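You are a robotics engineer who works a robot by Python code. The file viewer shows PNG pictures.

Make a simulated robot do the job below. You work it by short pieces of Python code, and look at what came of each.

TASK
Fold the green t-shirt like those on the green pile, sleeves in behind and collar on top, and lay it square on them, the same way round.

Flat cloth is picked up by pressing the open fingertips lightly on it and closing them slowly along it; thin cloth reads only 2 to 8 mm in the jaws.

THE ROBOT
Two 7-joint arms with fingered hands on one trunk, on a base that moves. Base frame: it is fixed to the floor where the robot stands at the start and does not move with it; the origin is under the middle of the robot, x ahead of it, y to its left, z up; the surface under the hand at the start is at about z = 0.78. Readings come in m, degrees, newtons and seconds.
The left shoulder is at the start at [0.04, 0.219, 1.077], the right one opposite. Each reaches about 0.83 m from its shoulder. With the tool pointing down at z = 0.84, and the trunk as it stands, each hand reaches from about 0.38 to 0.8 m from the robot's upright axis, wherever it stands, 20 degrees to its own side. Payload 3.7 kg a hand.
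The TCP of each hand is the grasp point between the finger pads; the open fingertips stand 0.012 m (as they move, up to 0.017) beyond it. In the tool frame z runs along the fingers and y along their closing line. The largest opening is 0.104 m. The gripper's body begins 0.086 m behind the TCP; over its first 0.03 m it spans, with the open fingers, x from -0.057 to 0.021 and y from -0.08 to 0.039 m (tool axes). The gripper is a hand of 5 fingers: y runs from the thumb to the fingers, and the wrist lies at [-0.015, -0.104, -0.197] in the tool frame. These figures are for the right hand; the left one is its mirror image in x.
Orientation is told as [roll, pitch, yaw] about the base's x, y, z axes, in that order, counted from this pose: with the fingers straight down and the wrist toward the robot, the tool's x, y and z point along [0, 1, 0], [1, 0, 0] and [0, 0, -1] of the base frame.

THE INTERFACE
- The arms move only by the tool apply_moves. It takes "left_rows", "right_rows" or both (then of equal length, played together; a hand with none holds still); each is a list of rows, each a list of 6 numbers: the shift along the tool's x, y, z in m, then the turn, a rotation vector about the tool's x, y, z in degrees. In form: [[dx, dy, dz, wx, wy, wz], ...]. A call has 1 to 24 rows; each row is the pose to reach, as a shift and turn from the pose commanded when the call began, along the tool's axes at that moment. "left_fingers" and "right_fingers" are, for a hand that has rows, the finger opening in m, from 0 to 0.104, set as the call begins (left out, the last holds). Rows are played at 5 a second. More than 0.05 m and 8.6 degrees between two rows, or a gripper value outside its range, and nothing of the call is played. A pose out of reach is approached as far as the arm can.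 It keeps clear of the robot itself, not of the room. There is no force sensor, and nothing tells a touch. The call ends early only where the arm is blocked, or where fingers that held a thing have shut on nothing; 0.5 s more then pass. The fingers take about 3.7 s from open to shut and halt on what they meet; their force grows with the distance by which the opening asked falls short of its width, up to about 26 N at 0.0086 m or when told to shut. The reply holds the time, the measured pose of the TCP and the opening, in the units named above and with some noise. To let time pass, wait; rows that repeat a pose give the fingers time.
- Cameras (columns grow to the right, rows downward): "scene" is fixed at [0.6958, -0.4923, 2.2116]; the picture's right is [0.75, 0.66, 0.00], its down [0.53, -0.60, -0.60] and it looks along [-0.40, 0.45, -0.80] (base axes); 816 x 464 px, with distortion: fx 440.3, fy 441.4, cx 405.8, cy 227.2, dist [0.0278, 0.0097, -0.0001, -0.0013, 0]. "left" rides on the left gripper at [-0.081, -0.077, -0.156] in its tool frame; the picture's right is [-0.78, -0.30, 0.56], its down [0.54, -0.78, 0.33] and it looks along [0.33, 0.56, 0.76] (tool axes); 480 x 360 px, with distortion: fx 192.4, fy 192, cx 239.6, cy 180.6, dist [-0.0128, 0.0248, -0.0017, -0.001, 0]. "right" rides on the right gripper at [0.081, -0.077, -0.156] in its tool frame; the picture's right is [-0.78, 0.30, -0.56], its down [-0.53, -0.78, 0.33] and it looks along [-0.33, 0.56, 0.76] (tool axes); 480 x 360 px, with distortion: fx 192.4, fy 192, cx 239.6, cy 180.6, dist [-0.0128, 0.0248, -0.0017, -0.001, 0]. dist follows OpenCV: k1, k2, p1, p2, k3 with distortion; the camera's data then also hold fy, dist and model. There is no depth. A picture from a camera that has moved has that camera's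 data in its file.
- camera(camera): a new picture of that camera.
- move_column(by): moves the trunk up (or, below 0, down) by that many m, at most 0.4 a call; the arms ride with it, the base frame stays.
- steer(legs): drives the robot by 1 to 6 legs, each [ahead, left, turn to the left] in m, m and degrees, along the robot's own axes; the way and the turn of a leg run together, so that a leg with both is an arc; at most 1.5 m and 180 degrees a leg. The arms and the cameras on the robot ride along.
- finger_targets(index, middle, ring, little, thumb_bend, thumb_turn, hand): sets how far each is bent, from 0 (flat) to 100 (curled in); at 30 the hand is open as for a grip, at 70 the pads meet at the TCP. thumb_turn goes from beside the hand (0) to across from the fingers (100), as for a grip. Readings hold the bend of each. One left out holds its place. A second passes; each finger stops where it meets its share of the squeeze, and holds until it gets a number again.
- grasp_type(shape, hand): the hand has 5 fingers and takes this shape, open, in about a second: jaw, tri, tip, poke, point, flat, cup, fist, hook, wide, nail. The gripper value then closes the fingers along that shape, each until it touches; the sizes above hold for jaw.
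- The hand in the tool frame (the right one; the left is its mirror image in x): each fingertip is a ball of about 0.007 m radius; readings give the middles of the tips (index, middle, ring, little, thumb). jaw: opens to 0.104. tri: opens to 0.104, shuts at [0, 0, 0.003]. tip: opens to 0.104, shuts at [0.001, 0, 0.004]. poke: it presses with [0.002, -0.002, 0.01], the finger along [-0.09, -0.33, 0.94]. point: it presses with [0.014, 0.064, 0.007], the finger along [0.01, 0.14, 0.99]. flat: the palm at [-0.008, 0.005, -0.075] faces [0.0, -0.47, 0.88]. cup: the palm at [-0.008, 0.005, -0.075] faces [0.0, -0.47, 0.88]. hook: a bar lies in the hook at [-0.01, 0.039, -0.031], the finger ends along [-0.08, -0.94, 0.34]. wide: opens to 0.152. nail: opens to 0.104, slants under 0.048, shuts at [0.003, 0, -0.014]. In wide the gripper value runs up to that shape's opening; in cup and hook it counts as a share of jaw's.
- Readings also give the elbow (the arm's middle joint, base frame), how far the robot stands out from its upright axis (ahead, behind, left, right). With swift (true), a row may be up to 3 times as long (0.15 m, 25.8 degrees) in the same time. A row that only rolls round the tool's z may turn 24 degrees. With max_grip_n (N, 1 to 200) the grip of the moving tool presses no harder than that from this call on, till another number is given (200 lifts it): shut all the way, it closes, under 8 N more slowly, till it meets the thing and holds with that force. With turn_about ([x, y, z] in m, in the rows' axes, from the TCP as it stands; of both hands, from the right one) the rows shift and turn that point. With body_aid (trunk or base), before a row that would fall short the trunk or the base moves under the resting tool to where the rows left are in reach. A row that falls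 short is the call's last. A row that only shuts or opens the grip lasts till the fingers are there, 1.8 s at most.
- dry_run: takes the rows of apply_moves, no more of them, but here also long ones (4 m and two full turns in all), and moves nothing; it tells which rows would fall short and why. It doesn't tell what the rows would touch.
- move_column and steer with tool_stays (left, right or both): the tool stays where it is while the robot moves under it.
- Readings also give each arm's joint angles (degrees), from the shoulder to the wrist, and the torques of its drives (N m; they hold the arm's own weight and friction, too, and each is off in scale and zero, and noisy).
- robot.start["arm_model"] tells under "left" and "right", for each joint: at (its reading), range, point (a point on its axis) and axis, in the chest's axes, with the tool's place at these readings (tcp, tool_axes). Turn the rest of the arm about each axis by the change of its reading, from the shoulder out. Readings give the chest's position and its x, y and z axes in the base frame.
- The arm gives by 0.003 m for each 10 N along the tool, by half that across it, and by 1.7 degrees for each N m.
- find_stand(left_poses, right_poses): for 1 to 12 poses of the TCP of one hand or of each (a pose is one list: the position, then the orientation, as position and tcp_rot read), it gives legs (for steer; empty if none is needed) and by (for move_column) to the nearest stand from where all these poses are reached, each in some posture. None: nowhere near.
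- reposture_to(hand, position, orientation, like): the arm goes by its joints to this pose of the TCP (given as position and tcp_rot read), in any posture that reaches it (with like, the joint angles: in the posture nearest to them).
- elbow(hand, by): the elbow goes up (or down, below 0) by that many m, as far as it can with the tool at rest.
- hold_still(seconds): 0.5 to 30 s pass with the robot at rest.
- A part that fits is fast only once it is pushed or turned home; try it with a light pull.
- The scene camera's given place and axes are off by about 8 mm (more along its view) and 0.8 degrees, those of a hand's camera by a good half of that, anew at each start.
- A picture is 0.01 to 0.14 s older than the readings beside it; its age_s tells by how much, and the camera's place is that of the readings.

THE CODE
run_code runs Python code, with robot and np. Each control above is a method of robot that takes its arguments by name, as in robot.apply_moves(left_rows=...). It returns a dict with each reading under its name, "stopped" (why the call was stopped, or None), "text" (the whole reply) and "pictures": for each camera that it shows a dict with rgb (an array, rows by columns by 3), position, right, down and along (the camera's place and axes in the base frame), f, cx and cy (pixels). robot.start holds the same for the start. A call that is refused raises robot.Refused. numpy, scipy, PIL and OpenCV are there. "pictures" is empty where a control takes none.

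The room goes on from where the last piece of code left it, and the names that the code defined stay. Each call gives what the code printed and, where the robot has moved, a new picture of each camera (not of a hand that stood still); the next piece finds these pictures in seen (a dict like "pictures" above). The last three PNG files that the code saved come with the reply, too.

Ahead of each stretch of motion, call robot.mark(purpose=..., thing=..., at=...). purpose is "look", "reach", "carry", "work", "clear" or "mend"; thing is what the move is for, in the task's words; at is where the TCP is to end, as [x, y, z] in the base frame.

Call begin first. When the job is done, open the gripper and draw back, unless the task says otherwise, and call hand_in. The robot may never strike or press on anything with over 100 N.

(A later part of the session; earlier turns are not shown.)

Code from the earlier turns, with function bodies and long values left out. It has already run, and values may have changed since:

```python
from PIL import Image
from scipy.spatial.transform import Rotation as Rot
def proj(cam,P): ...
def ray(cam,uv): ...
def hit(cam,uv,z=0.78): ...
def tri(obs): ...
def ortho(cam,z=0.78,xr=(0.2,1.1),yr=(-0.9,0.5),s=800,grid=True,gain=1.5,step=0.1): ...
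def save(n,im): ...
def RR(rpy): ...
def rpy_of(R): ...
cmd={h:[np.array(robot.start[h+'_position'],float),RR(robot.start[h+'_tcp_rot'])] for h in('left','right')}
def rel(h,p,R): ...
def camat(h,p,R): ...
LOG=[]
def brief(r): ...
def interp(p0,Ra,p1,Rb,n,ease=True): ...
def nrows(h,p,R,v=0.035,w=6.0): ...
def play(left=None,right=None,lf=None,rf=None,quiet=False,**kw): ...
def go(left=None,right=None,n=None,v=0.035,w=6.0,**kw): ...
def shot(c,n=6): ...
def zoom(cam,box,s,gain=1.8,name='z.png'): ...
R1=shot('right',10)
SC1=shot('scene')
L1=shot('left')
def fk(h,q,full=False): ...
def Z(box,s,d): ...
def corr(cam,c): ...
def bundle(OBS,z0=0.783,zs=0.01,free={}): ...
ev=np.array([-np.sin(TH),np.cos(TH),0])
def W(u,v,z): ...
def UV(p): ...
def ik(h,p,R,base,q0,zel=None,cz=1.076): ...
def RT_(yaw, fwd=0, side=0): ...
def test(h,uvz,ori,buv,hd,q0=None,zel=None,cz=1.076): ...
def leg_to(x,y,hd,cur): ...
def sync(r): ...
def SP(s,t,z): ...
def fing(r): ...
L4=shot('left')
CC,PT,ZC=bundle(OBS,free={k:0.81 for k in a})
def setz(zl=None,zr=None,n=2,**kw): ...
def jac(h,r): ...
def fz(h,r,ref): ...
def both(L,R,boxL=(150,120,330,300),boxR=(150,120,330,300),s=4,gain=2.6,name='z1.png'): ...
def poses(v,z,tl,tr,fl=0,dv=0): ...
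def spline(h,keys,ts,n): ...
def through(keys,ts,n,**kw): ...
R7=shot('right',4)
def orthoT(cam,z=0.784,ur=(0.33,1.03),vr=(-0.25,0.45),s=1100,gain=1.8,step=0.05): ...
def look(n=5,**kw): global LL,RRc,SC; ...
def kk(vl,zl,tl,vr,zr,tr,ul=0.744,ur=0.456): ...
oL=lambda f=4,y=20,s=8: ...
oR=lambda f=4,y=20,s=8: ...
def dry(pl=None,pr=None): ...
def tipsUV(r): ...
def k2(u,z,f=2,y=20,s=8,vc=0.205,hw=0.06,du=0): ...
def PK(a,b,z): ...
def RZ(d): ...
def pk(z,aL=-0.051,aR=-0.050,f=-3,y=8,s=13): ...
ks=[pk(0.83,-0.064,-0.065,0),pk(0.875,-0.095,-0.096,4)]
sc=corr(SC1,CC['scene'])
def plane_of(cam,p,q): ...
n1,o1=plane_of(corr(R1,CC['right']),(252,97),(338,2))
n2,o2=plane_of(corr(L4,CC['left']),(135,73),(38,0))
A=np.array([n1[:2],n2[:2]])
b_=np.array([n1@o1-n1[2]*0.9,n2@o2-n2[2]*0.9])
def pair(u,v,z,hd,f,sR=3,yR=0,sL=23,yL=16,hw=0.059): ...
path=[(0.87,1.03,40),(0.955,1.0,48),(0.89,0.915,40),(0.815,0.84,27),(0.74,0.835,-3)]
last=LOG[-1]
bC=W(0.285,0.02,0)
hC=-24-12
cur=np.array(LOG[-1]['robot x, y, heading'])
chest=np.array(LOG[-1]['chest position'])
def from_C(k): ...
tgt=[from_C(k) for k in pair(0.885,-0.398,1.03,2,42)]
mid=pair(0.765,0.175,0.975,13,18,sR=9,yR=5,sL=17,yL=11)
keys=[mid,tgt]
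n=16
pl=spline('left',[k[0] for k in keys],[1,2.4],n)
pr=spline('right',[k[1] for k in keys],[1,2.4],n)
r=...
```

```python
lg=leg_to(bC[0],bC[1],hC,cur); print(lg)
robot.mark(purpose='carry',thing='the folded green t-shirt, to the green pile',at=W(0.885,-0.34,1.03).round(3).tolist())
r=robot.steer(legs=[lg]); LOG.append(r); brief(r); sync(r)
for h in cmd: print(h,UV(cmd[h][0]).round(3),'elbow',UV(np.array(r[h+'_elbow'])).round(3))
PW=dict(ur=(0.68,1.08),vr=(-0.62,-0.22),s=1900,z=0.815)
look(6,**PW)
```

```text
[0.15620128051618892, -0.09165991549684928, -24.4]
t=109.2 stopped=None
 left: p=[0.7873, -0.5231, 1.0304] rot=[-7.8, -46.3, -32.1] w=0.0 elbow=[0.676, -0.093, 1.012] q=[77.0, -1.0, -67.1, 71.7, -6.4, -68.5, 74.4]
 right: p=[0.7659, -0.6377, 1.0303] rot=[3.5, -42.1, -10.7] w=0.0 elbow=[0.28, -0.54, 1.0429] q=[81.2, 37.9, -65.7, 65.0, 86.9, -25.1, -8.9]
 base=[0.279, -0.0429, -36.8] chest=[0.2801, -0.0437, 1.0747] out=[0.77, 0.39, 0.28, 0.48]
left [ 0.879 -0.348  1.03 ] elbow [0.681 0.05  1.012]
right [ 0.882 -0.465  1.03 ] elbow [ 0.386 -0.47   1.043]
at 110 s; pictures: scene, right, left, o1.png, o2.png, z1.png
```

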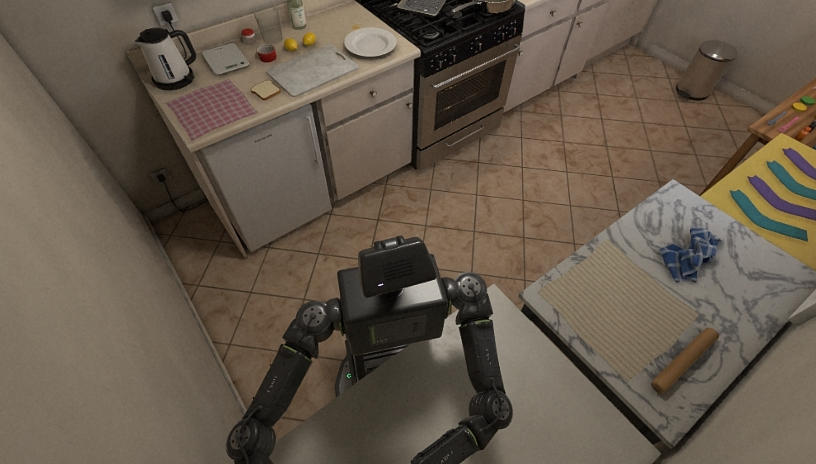

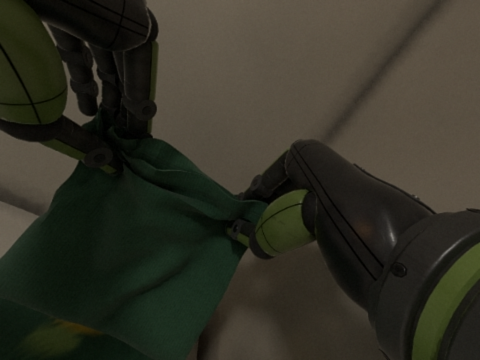

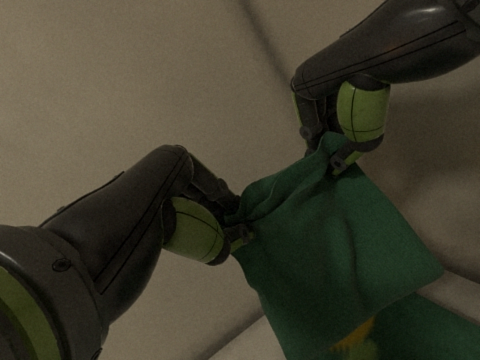

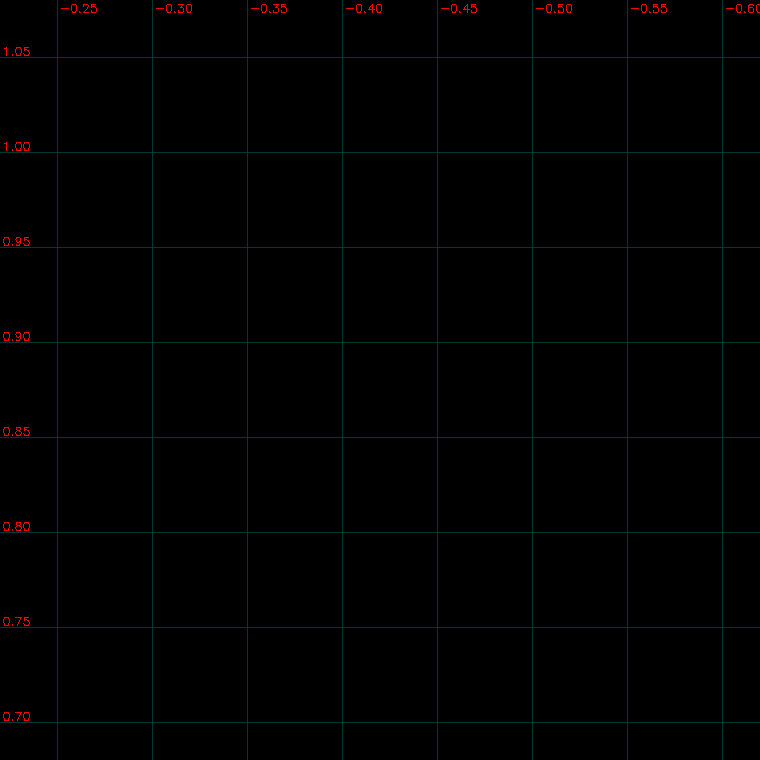

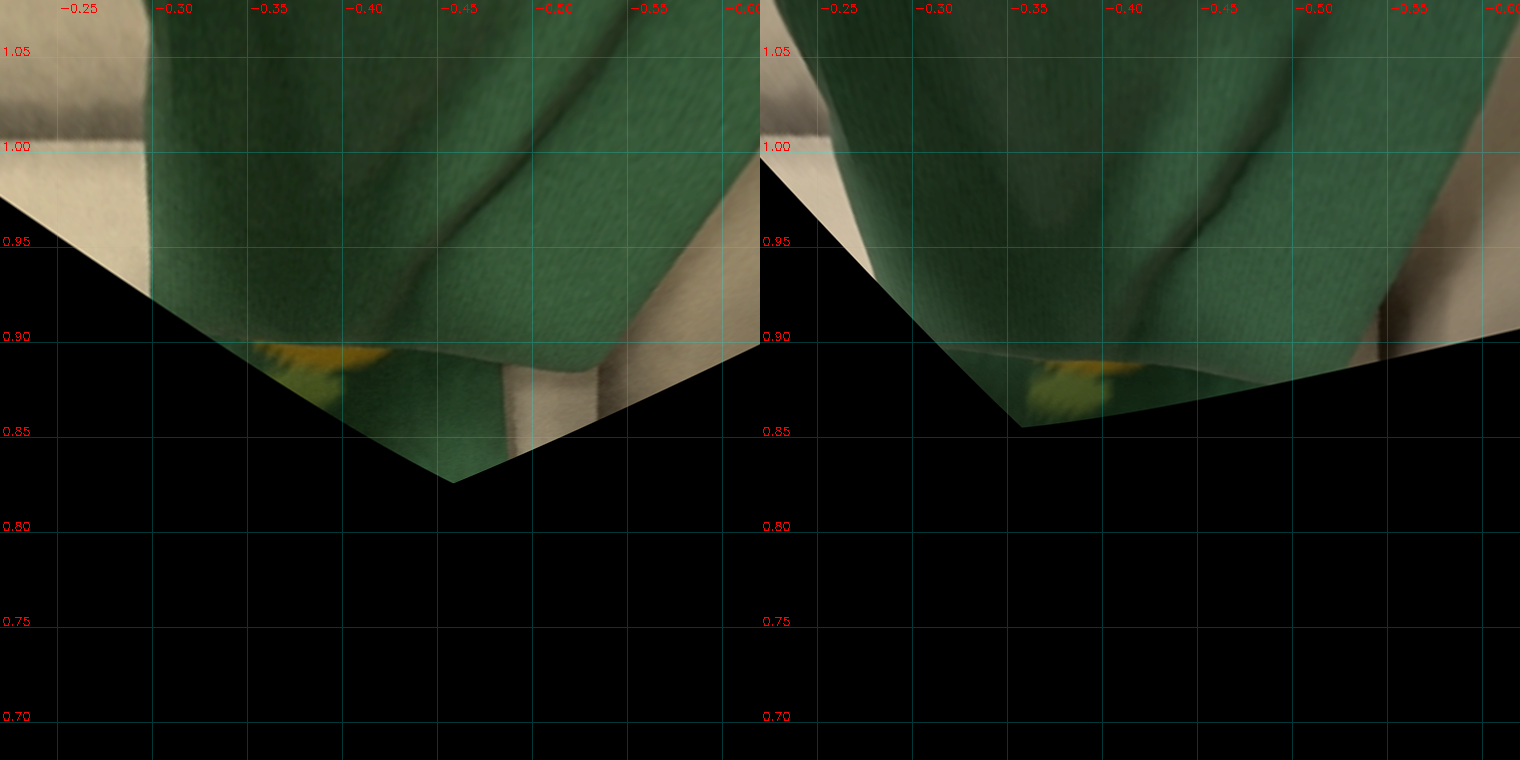

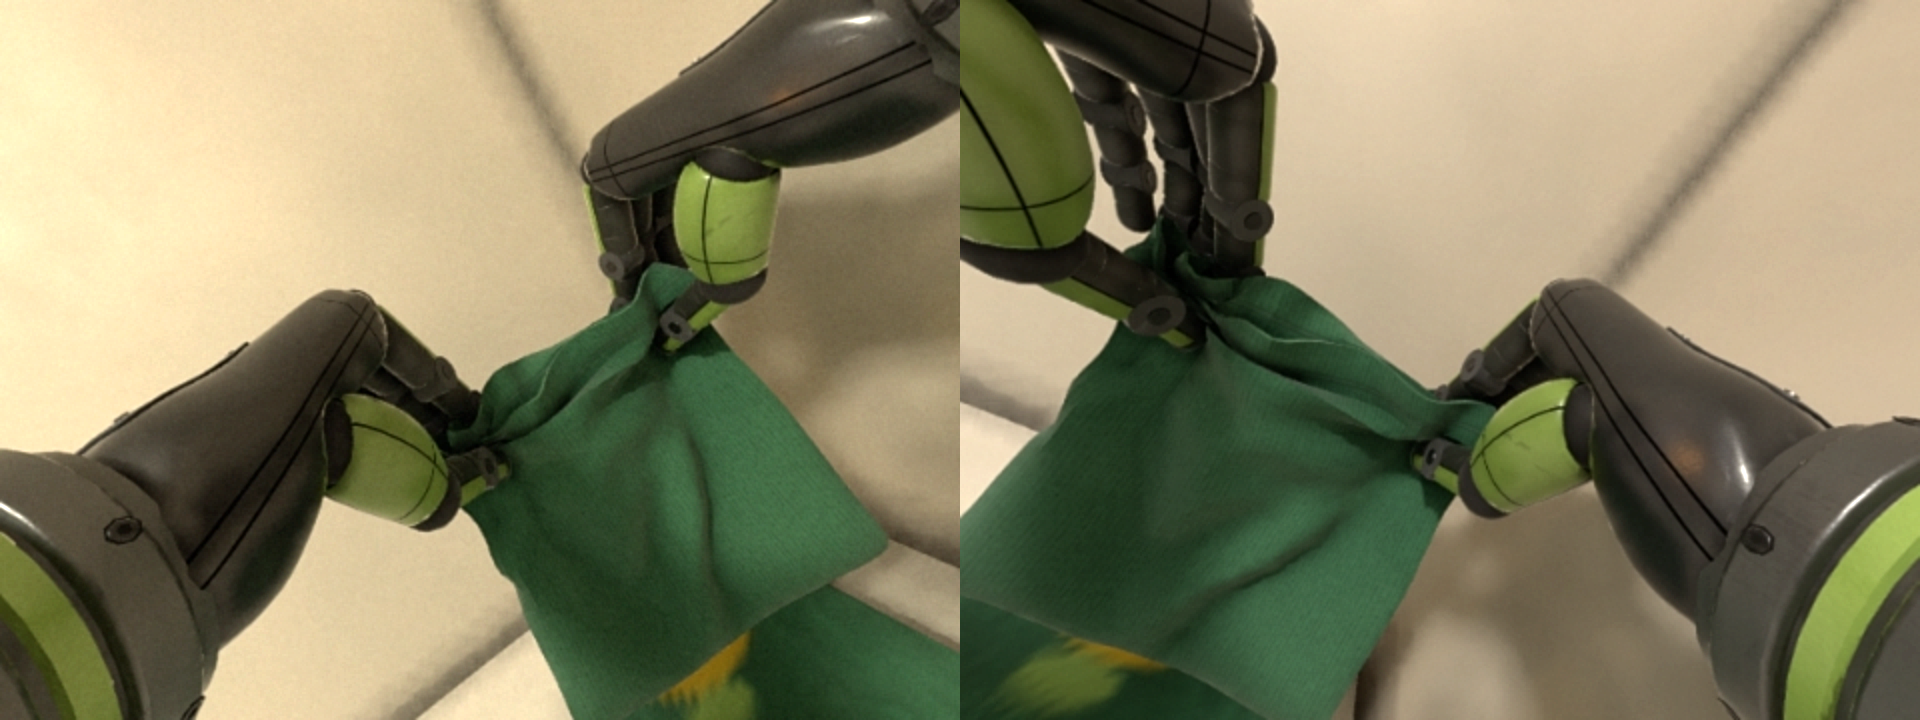

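```python
def on_plane(cam,uv,n,o):
    d=ray(cam,uv); return cam['position']+d*((o-cam['position'])@n)/(d@n)
n_,o_=plane_of(RRc,np.array([1440-960,520])/2,np.array([1352-960,705])/2)
for uv in[(760,395),(820,465),(886,543)]: print('right edge',UV(on_plane(LL,np.array(uv)/2,n_,o_)).round(3))
n_,o_=plane_of(LL,np.array([515,595])/2,np.array([570,715])/2)
for uv in[(1040-960,432),(965-960,515)]: print('left edge',UV(on_plane(RRc,np.array(uv)/2,n_,o_)).round(3))
for a,b in[((705,470),(1325-960,540)),((712,590),(1230-960,600))]:
    P,e=tri([(LL,np.array(a)/2),(RRc,np.array(b)/2)]); print('wrinkle',UV(P).round(3),e)
ks=[pair(0.93,-0.397,1.025,2,46),pair(0.965,-0.393,1.005,2,50),pair(0.96,-0.393,0.98,2,49),pair(0.89,-0.396,0.905,2,40),pair(0.815,-0.399,0.843,2,28)]
dry([k[0] for k in ks],[k[1] for k in ks])
base=LOG[-1]['robot x, y, heading']; q=np.array(LOG[-1]['right_joint angles'])
for k in ks:
    q,e,pts=ik('right',*k[1],base,q); print(round(e,4),q.round(0),UV(pts[3]).round(3),UV(pts[5]).round(3))
```

```text
right edge [ 0.913 -0.523  0.93 ]
right edge [ 0.917 -0.543  0.855]
right edge [ 0.933 -0.576  0.748]
left edge [ 0.883 -0.317  0.934]
left edge [ 0.881 -0.309  0.882]
wrinkle [ 0.915 -0.462  0.911] [array([-1.1, -0.7]), array([-0.3,  1.3])]
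wrinkle [ 0.971 -0.445  0.77 ] [array([-0.9, -0.6]), array([-0.3,  1. ])]
every row is in reach
0.0 [ 79.  25. -57.  48.  96. -24. -30.] [ 0.437 -0.43   1.03 ] [ 0.719 -0.489  1.086]
0.0 [ 77.  14. -42.  30. 107. -25. -60.] [ 0.477 -0.383  1.02 ] [ 0.751 -0.485  1.051]
0.0 [ 74.  15. -42.  32. 107. -24. -60.] [ 0.471 -0.386  1.006] [ 0.746 -0.485  1.03 ]
0.0 [ 64.  31. -54.  58.  87. -22. -26.] [ 0.398 -0.441  0.966] [ 0.687 -0.487  0.988]
0.0 [ 59.  41. -57.  73.  75. -29.  -8.] [ 0.341 -0.469  0.958] [ 0.634 -0.49   0.967]
at 110 s; pictures: scene
```

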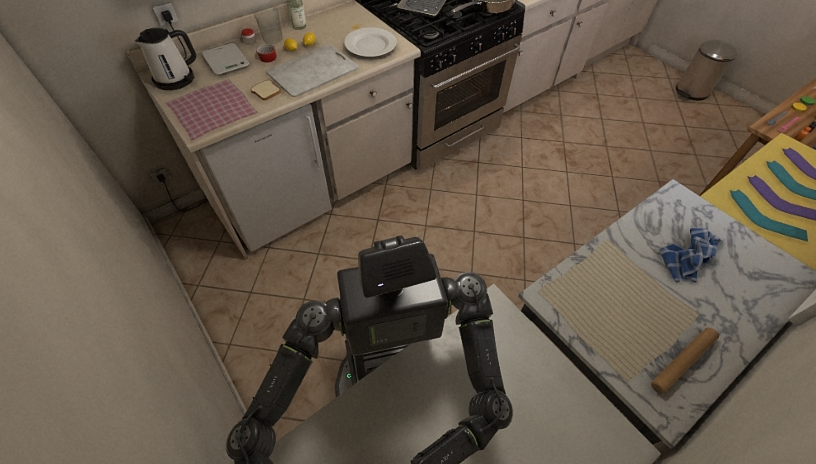

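```python
robot.mark(purpose='carry',thing='the folded green t-shirt, onto the green pile',at=W(0.82,-0.34,0.843).round(3).tolist())
ks=[pair(0.935,-0.397,1.025,2,46),pair(0.967,-0.393,1.003,2,50)]
pl=spline('left',[k[0] for k in ks],[1,2],8);pr=spline('right',[k[1] for k in ks],[1,2],8)
r=play(left=pl,right=pr)
look(4,**PW); o=np.array(Image.open('z1.png'))
ks=[pair(0.960,-0.393,0.982,2,49),pair(0.925,-0.395,0.942,2,45),pair(0.88,-0.397,0.896,2,38)]
pl=spline('left',[k[0] for k in ks],[1,3,5.4],12);pr=spline('right',[k[1] for k in ks],[1,3,5.4],12)
r=play(left=pl,right=pr); print(UV(np.array(r['right_elbow'])))
look(5,**PW); save('o1.png',o)
```

```text
t=112.3 stopped=None
 left: p=[0.875, -0.5268, 1.0039] rot=[-2.6, -53.7, -35.5] w=0.0 elbow=[0.6789, -0.0868, 1.002] q=[75.3, 0.3, -68.5, 56.3, -18.3, -50.7, 81.0]
 right: p=[0.8544, -0.6435, 1.0026] rot=[2.8, -49.8, -10.0] w=0.0 elbow=[0.3838, -0.4761, 1.019] q=[76.9, 14.7, -44.4, 32.1, 107.0, -23.9, -57.1]
 base=[0.279, -0.0429, -36.8] chest=[0.281, -0.0434, 1.0748] out=[0.85, 0.39, 0.28, 0.36]
t=117.2 stopped=None
 left: p=[0.7885, -0.5125, 0.897] rot=[-9.7, -42.5, -30.2] w=0.0 elbow=[0.6639, -0.0739, 0.9441] q=[64.5, 0.6, -71.0, 69.7, -15.9, -63.6, 84.4]
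 right: p=[0.7678, -0.6289, 0.8966] rot=[3.1, -37.9, -10.2] w=0.0 elbow=[0.2818, -0.527, 0.9859] q=[68.9, 35.4, -65.6, 62.3, 88.8, -18.1, -17.6]
 base=[0.279, -0.0429, -36.8] chest=[0.2798, -0.0435, 1.0745] out=[0.77, 0.39, 0.28, 0.46]
[ 0.38521145 -0.45689427  0.9859    ]
at 118 s; pictures: scene, right, left, o2.png, z1.png, o1.png
```

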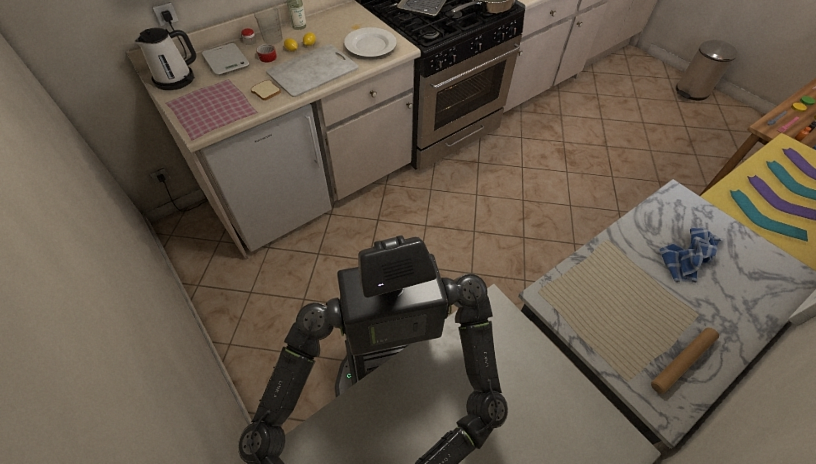

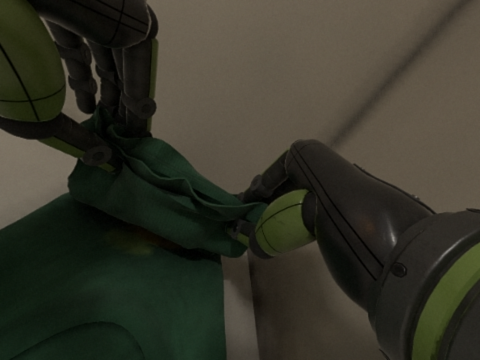

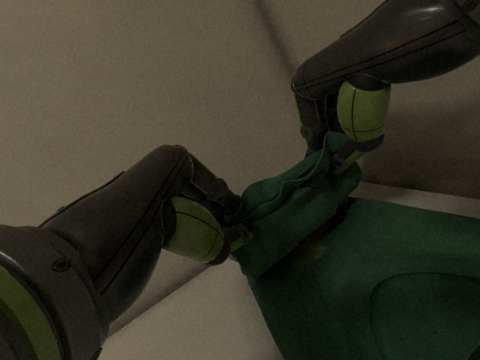

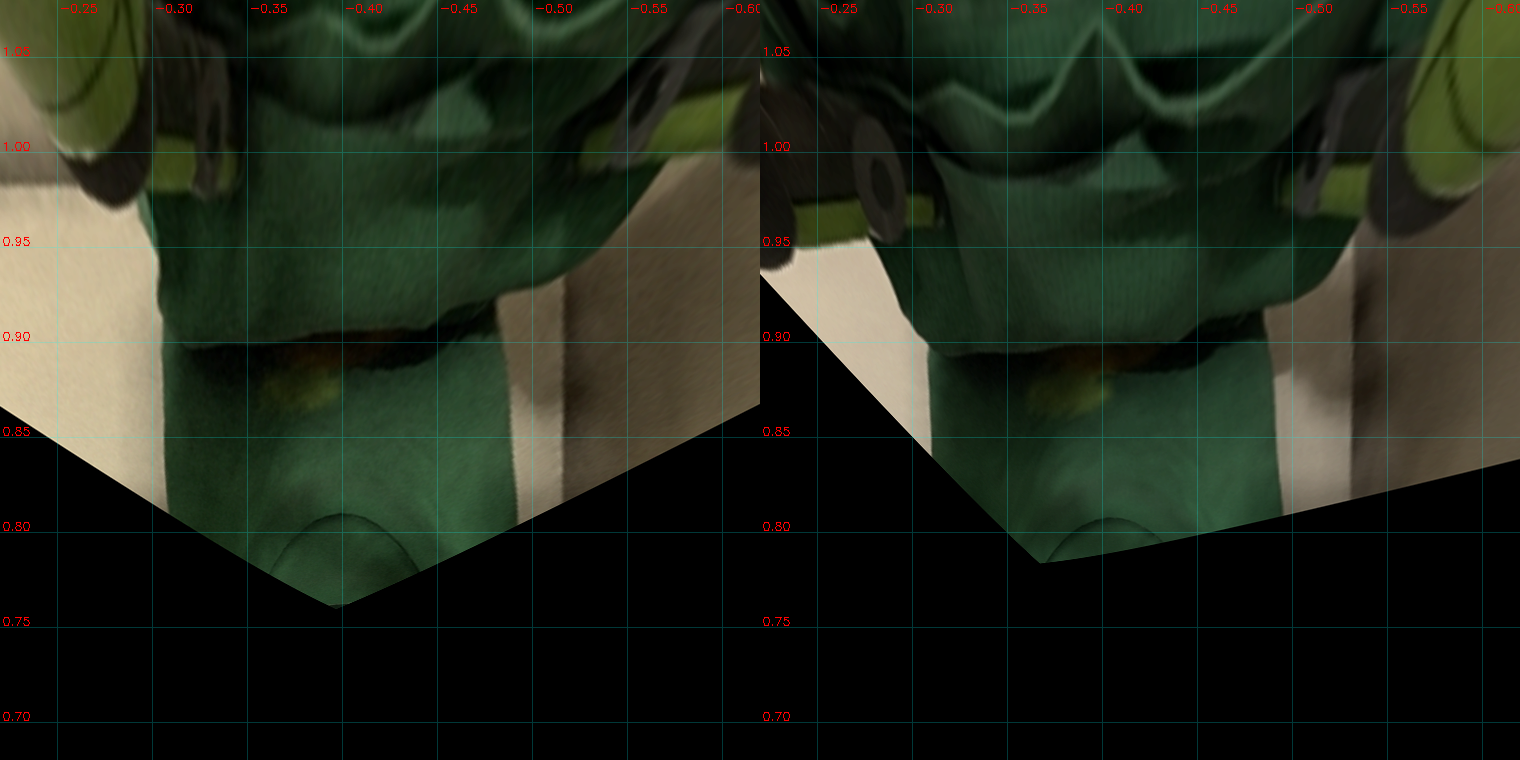

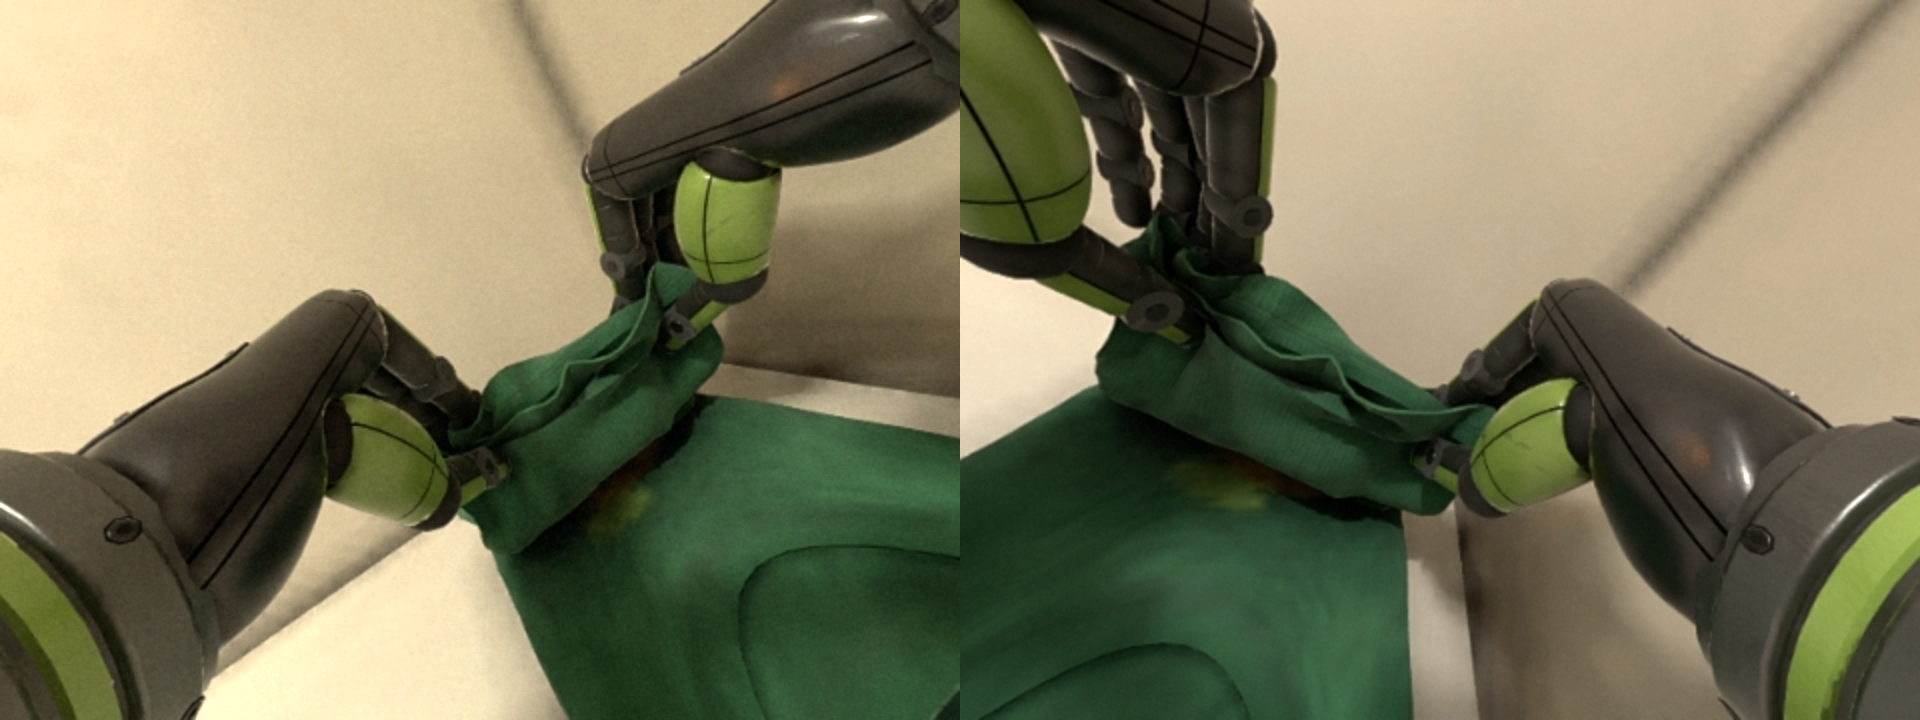

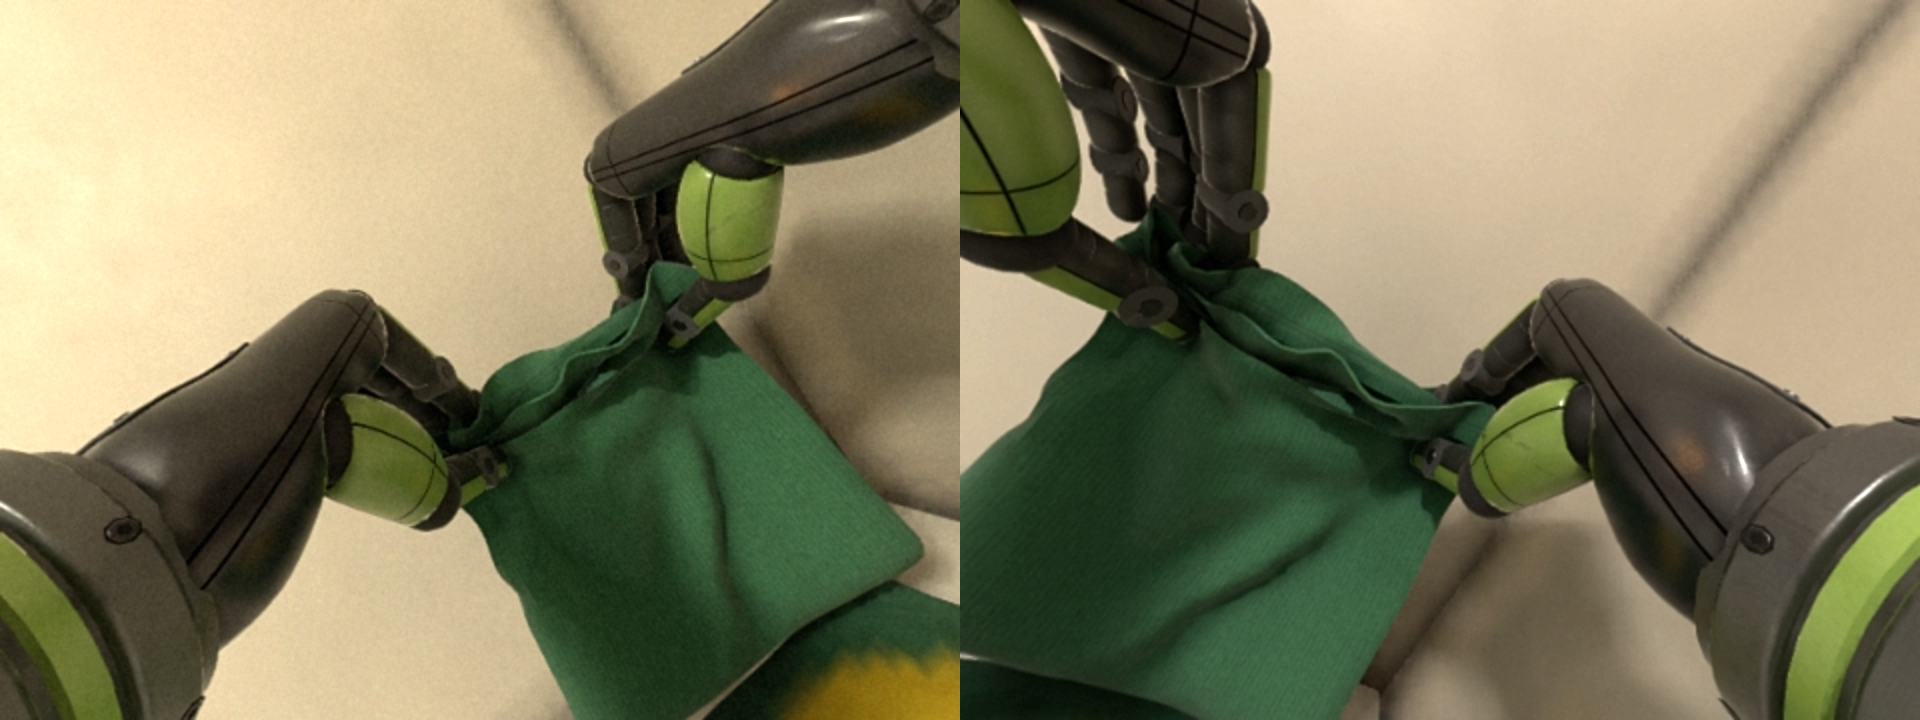

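```python
ks=[pair(0.85,-0.399,0.866,2,33),pair(0.824,-0.400,0.845,2,26)]
pl=spline('left',[k[0] for k in ks],[1,2],8);pr=spline('right',[k[1] for k in ks],[1,2],8)
r=play(left=pl,right=pr); print(UV(np.array(r['right_elbow']))); tipsUV(r)
look(8,**PW); both(LL,RRc,(140,80,440,360),(0,80,300,360),3,3.2)
```

```text
t=120.5 stopped=None
 left: p=[0.7334, -0.5036, 0.848] rot=[-14.9, -31.5, -27.1] w=0.0 elbow=[0.647, -0.0721, 0.9169] q=[58.6, -1.1, -68.8, 74.7, -10.7, -69.2, 84.2]
 right: p=[0.713, -0.6198, 0.8468] rot=[2.9, -26.1, -10.0] w=0.0 elbow=[0.246, -0.5398, 0.995] q=[69.6, 42.8, -73.0, 71.2, 81.0, -24.7, -3.8]
 base=[0.2791, -0.0429, -36.8] chest=[0.2793, -0.043, 1.0748] out=[0.73, 0.39, 0.28, 0.5]
[ 0.35285504 -0.4768578   0.995     ]
left [[0.8231, -0.3483, 0.8478], [0.8297, -0.3293, 0.8421], [0.8331, -0.3168, 0.8407], [0.8076, -0.3395, 0.8372]]
right [[0.8274, -0.4523, 0.8446], [0.8283, -0.4705, 0.8423], [0.8278, -0.4863, 0.8452], [0.8118, -0.4559, 0.8375]]
at 122 s; pictures: scene, right, left, o1.png, o2.png, z1.png
```

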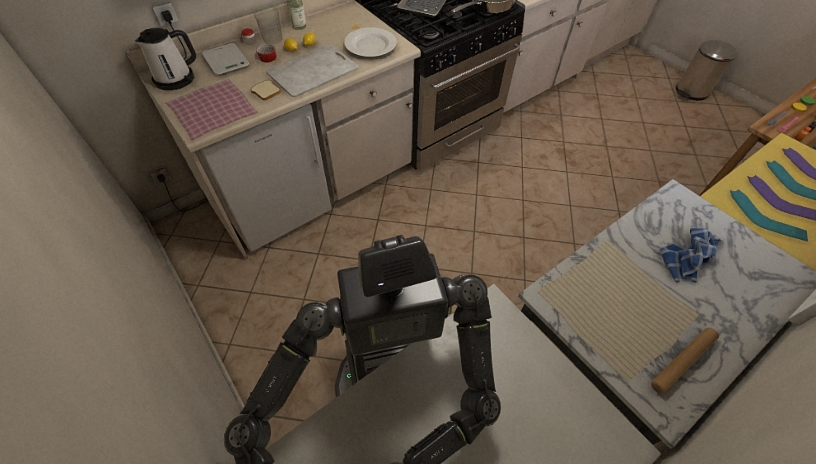

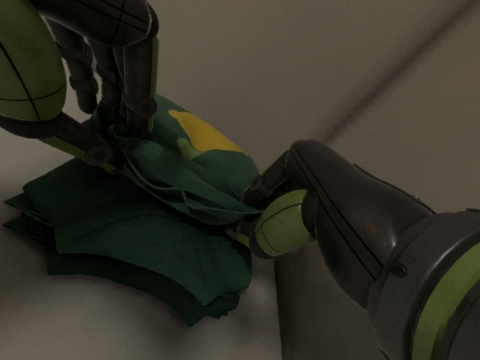

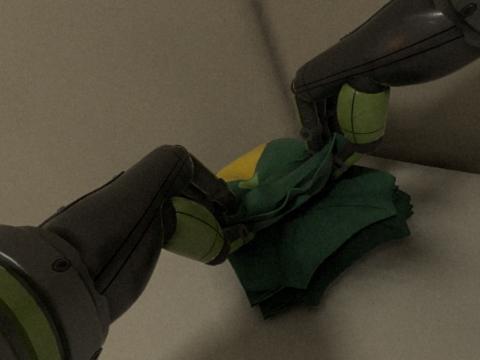

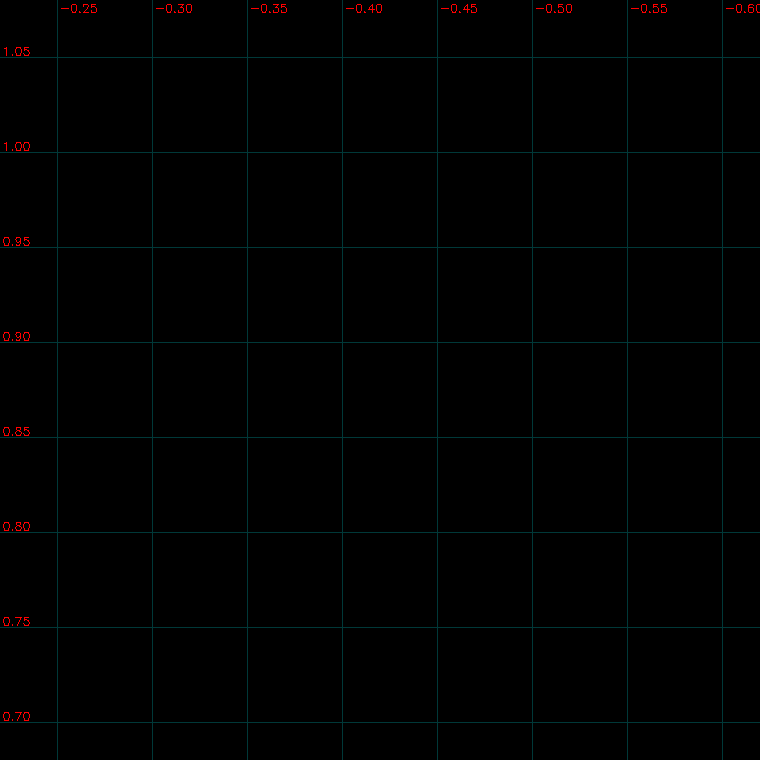

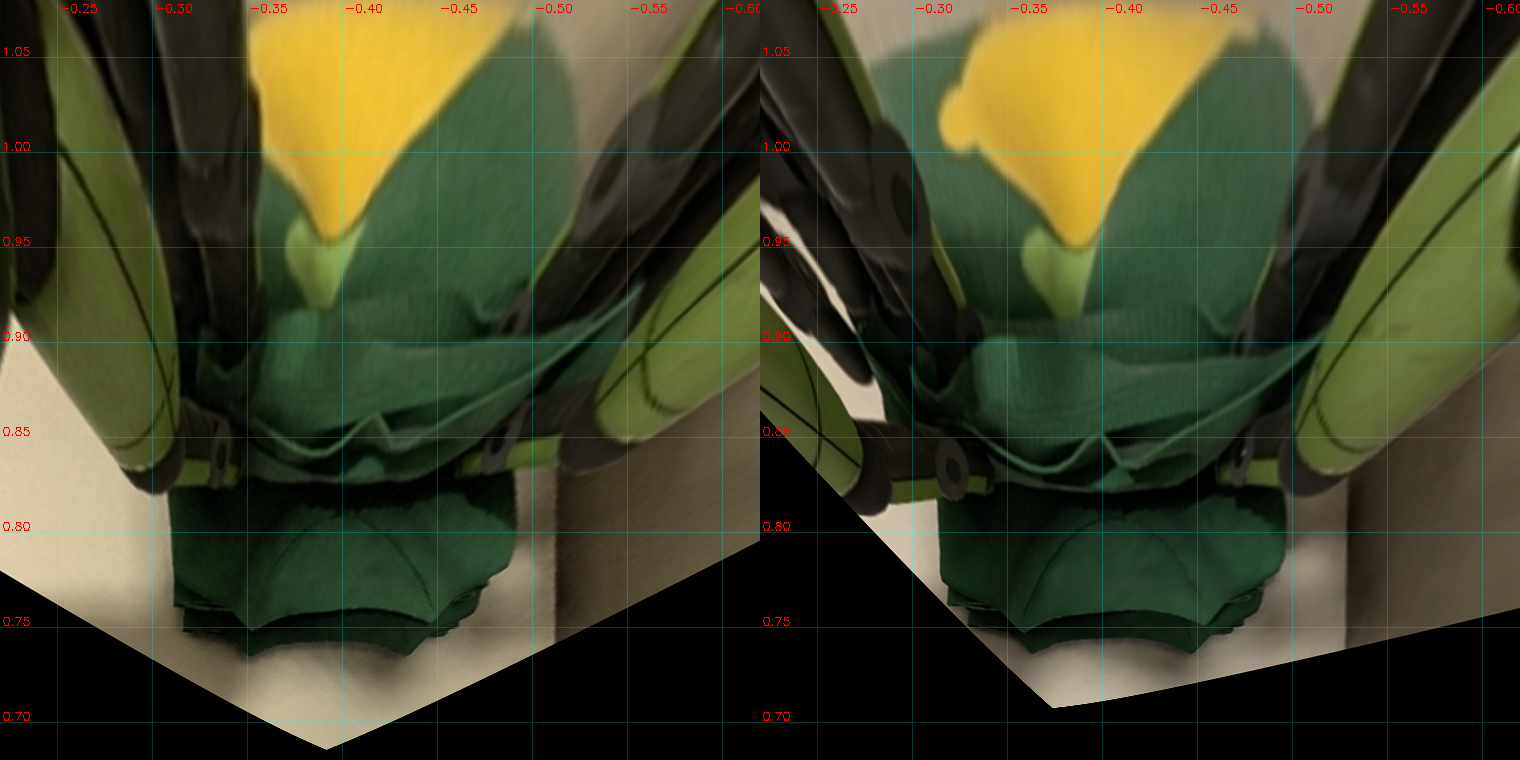

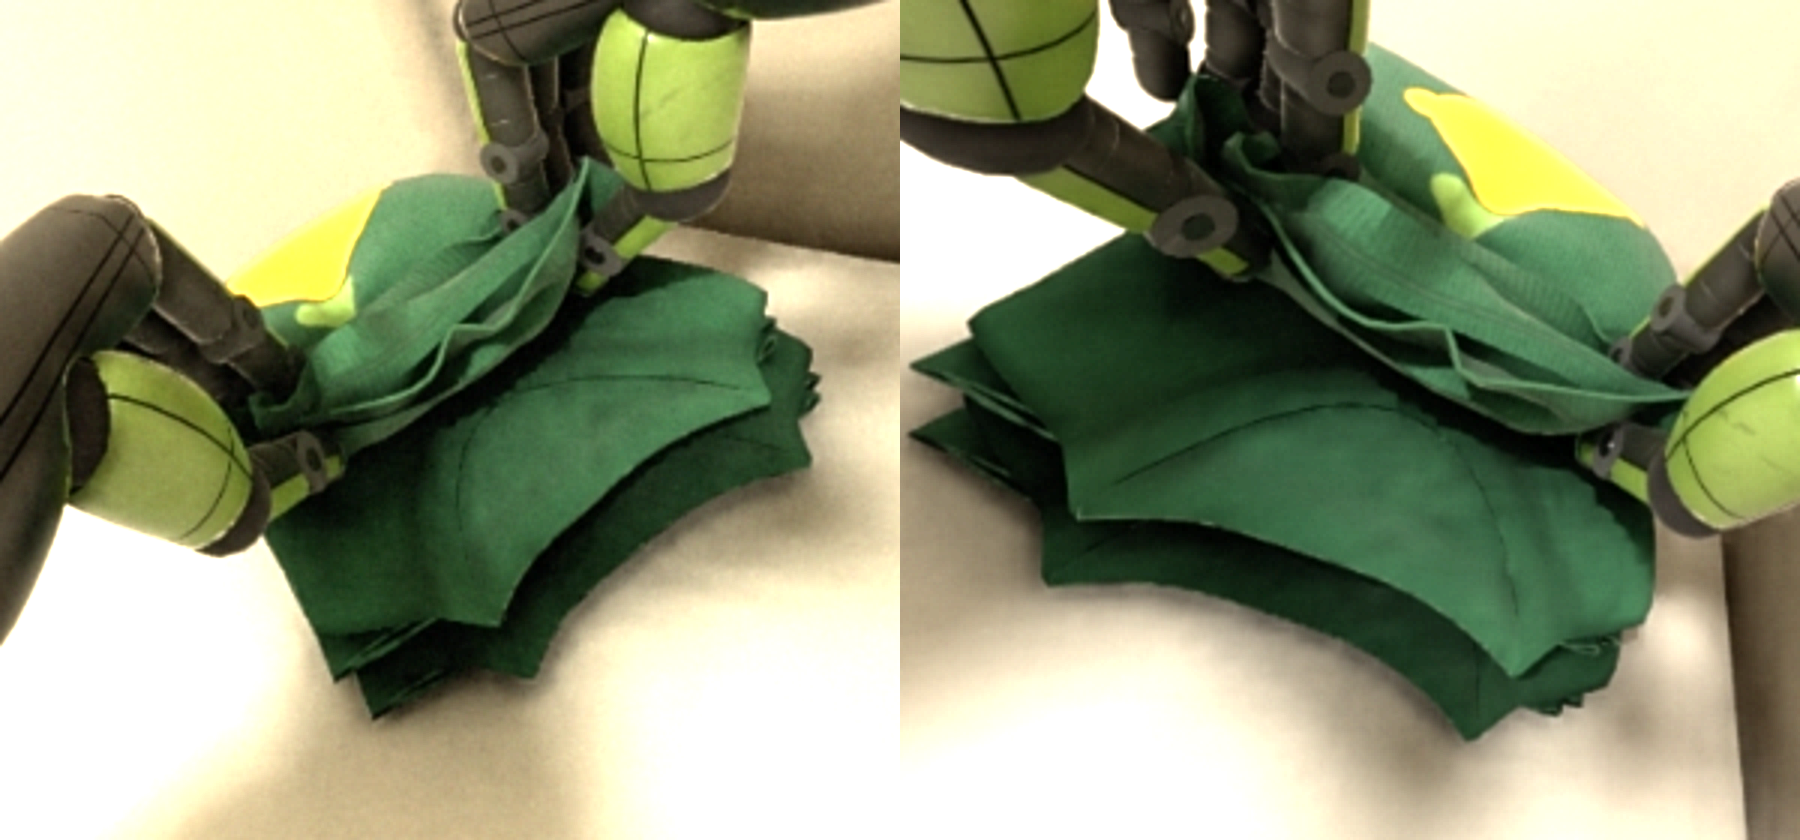

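```python
zoom(LL,(200,125,340,235),9,3.0,'z1.png'); zoom(RRc,(140,85,280,225),8,3.0,'z2.png')
def T2(a,b,boxL,sL,boxR,sR,name=''):
    P,e=tri([(LL,Z(boxL,sL,dict(a=a))['a']),(RRc,Z(boxR,sR,dict(a=b))['a'])]); print(name,UV(P).round(3),e); return UV(P)
T2((298,315),(1437-900,178),(140,80),3,(0,80),3,'leaf tip')
T2((347,285),(1500-900,213),(140,80),3,(0,80),3,'lemon apex')
T2((500,626),(1077-900,518),(140,80),3,(0,80),3,'pile tip L')
T2((769,404),(1519-900,678),(140,80),3,(0,80),3,'pile tip R')
T2((334,683),(909-900,365),(140,80),3,(0,80),3,'pile hem L')
print(UV(LL['position']),UV(RRc['position']))
```

```text
leaf tip [ 0.894 -0.365  0.843] [array([0.5, 0.5]), array([ 0.3, -0.8])]
lemon apex [ 0.899 -0.392  0.842] [array([-0.2, -0.2]), array([-0.1,  0.3])]
pile tip L [ 0.755 -0.355  0.801] [array([1.2, 1. ]), array([ 0.8, -1.8])]
pile tip R [ 0.769 -0.469  0.786] [array([3.2, 0.9]), array([-0.1, -3.2])]
pile hem L [ 0.775 -0.308  0.795] [array([0.7, 0.7]), array([ 0.7, -1.2])]
[ 0.66079326 -0.33642794  0.9544781 ] [ 0.68064521 -0.38921122  0.95283806]
at 122 s; pictures: z1.png, z2.png
```

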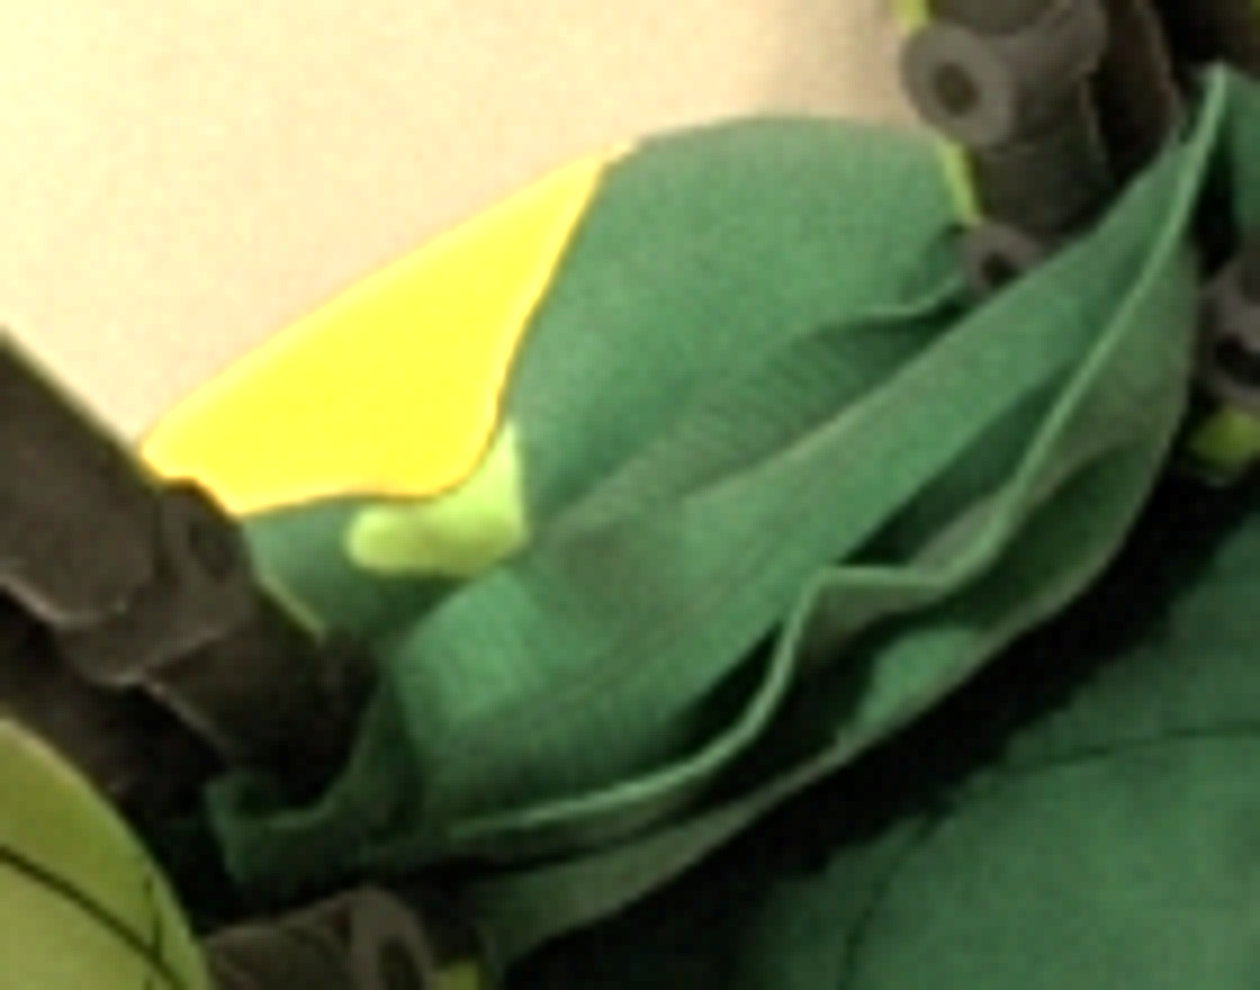

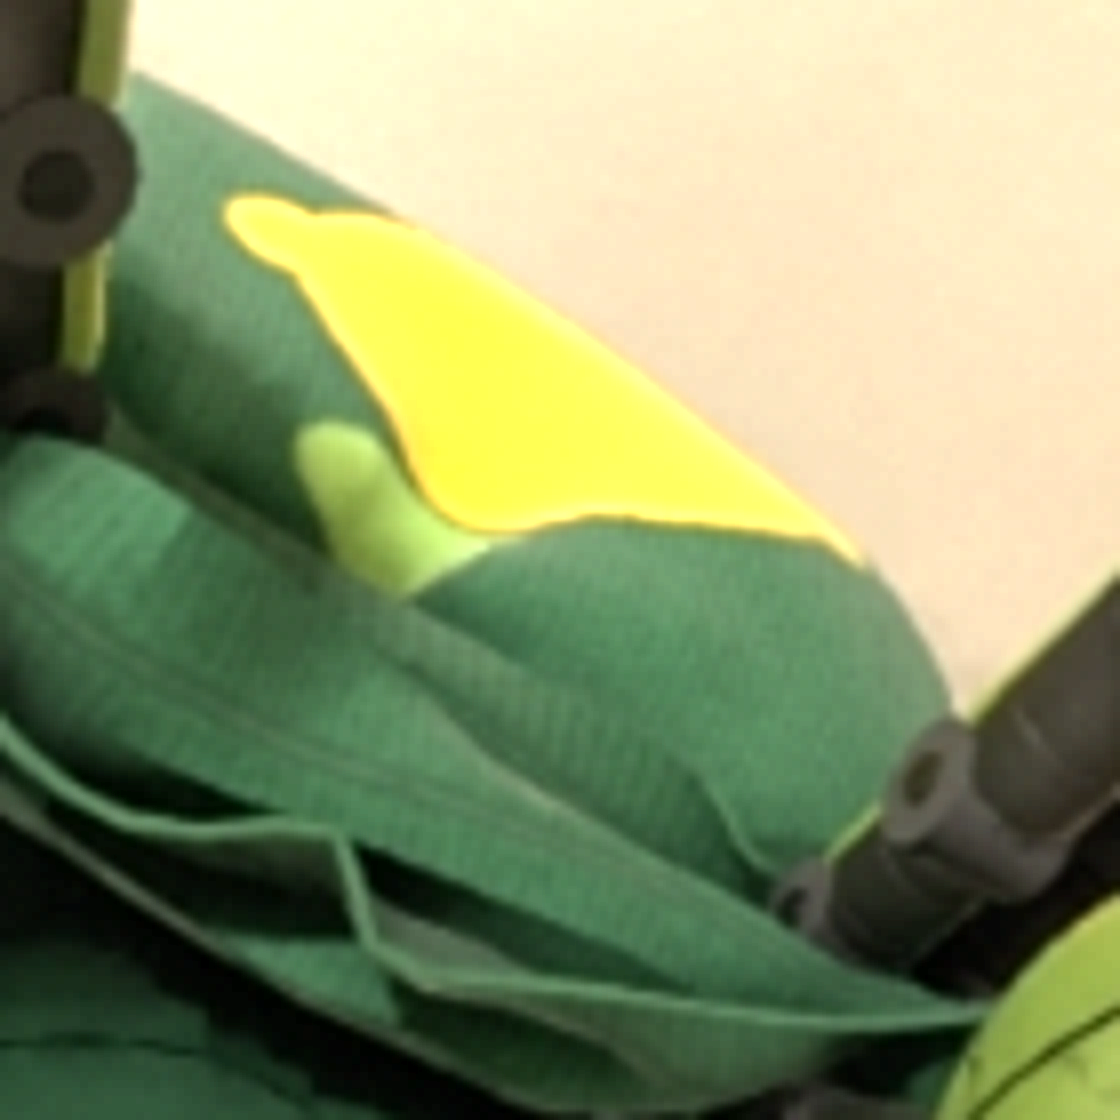

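```python
k1=[pair(0.812,-0.401,0.843,2,26)]
ks=[pair(0.809,-0.401,0.843,2,23),pair(0.797,-0.401,0.843,2,15),pair(0.785,-0.401,0.843,2,8)]
if dry([k[0] for k in k1+ks],[k[1] for k in k1+ks]):
    r=through(k1,[1],3,quiet=True)
    robot.mark(purpose='clear',thing='the green t-shirt on the pile',at=ks[-1][0][0].round(3).tolist())
    r=through(ks,[3,6.5,10],10,lf=0.05,rf=0.05); print(UV(np.array(r['right_elbow']))); tipsUV(r)
    PW=dict(ur=(0.68,1.08),vr=(-0.62,-0.22),s=1900,z=0.835,gain=2.6)
    look(8,**PW); both(LL,RRc,(140,80,440,360),(0,80,300,360),3,3.2)
```

```text
every row is in reach
  ! left off by [0.0008 0.0015 0.0042]
t=128.3 stopped=None
 left: p=[0.6945, -0.4965, 0.8428] rot=[-20.1, -13.9, -25.1] w=0.0499 elbow=[0.6539, -0.077, 0.9319] q=[61.8, -1.1, -66.4, 77.4, 9.5, -75.4, 84.3]
 right: p=[0.6744, -0.6134, 0.8434] rot=[3.0, -8.2, -10.1] w=0.0337 elbow=[0.2541, -0.5439, 1.0231] q=[76.6, 42.4, -76.1, 70.8, 81.9, -46.0, 0.1]
 base=[0.279, -0.0429, -36.8] chest=[0.2794, -0.0435, 1.0744] out=[0.72, 0.39, 0.28, 0.49]
[ 0.36163047 -0.47918412  1.0231    ]
left [[0.8114, -0.3553, 0.8491], [0.8165, -0.3402, 0.8427], [0.8216, -0.3238, 0.8415], [0.7514, -0.3351, 0.8319]]
right [[0.8113, -0.4531, 0.8429], [0.8169, -0.4694, 0.8433], [0.8099, -0.4855, 0.8454], [0.7687, -0.4597, 0.8385]]
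at 128 s; pictures: scene, right, left, o1.png, o2.png, z1.png
```

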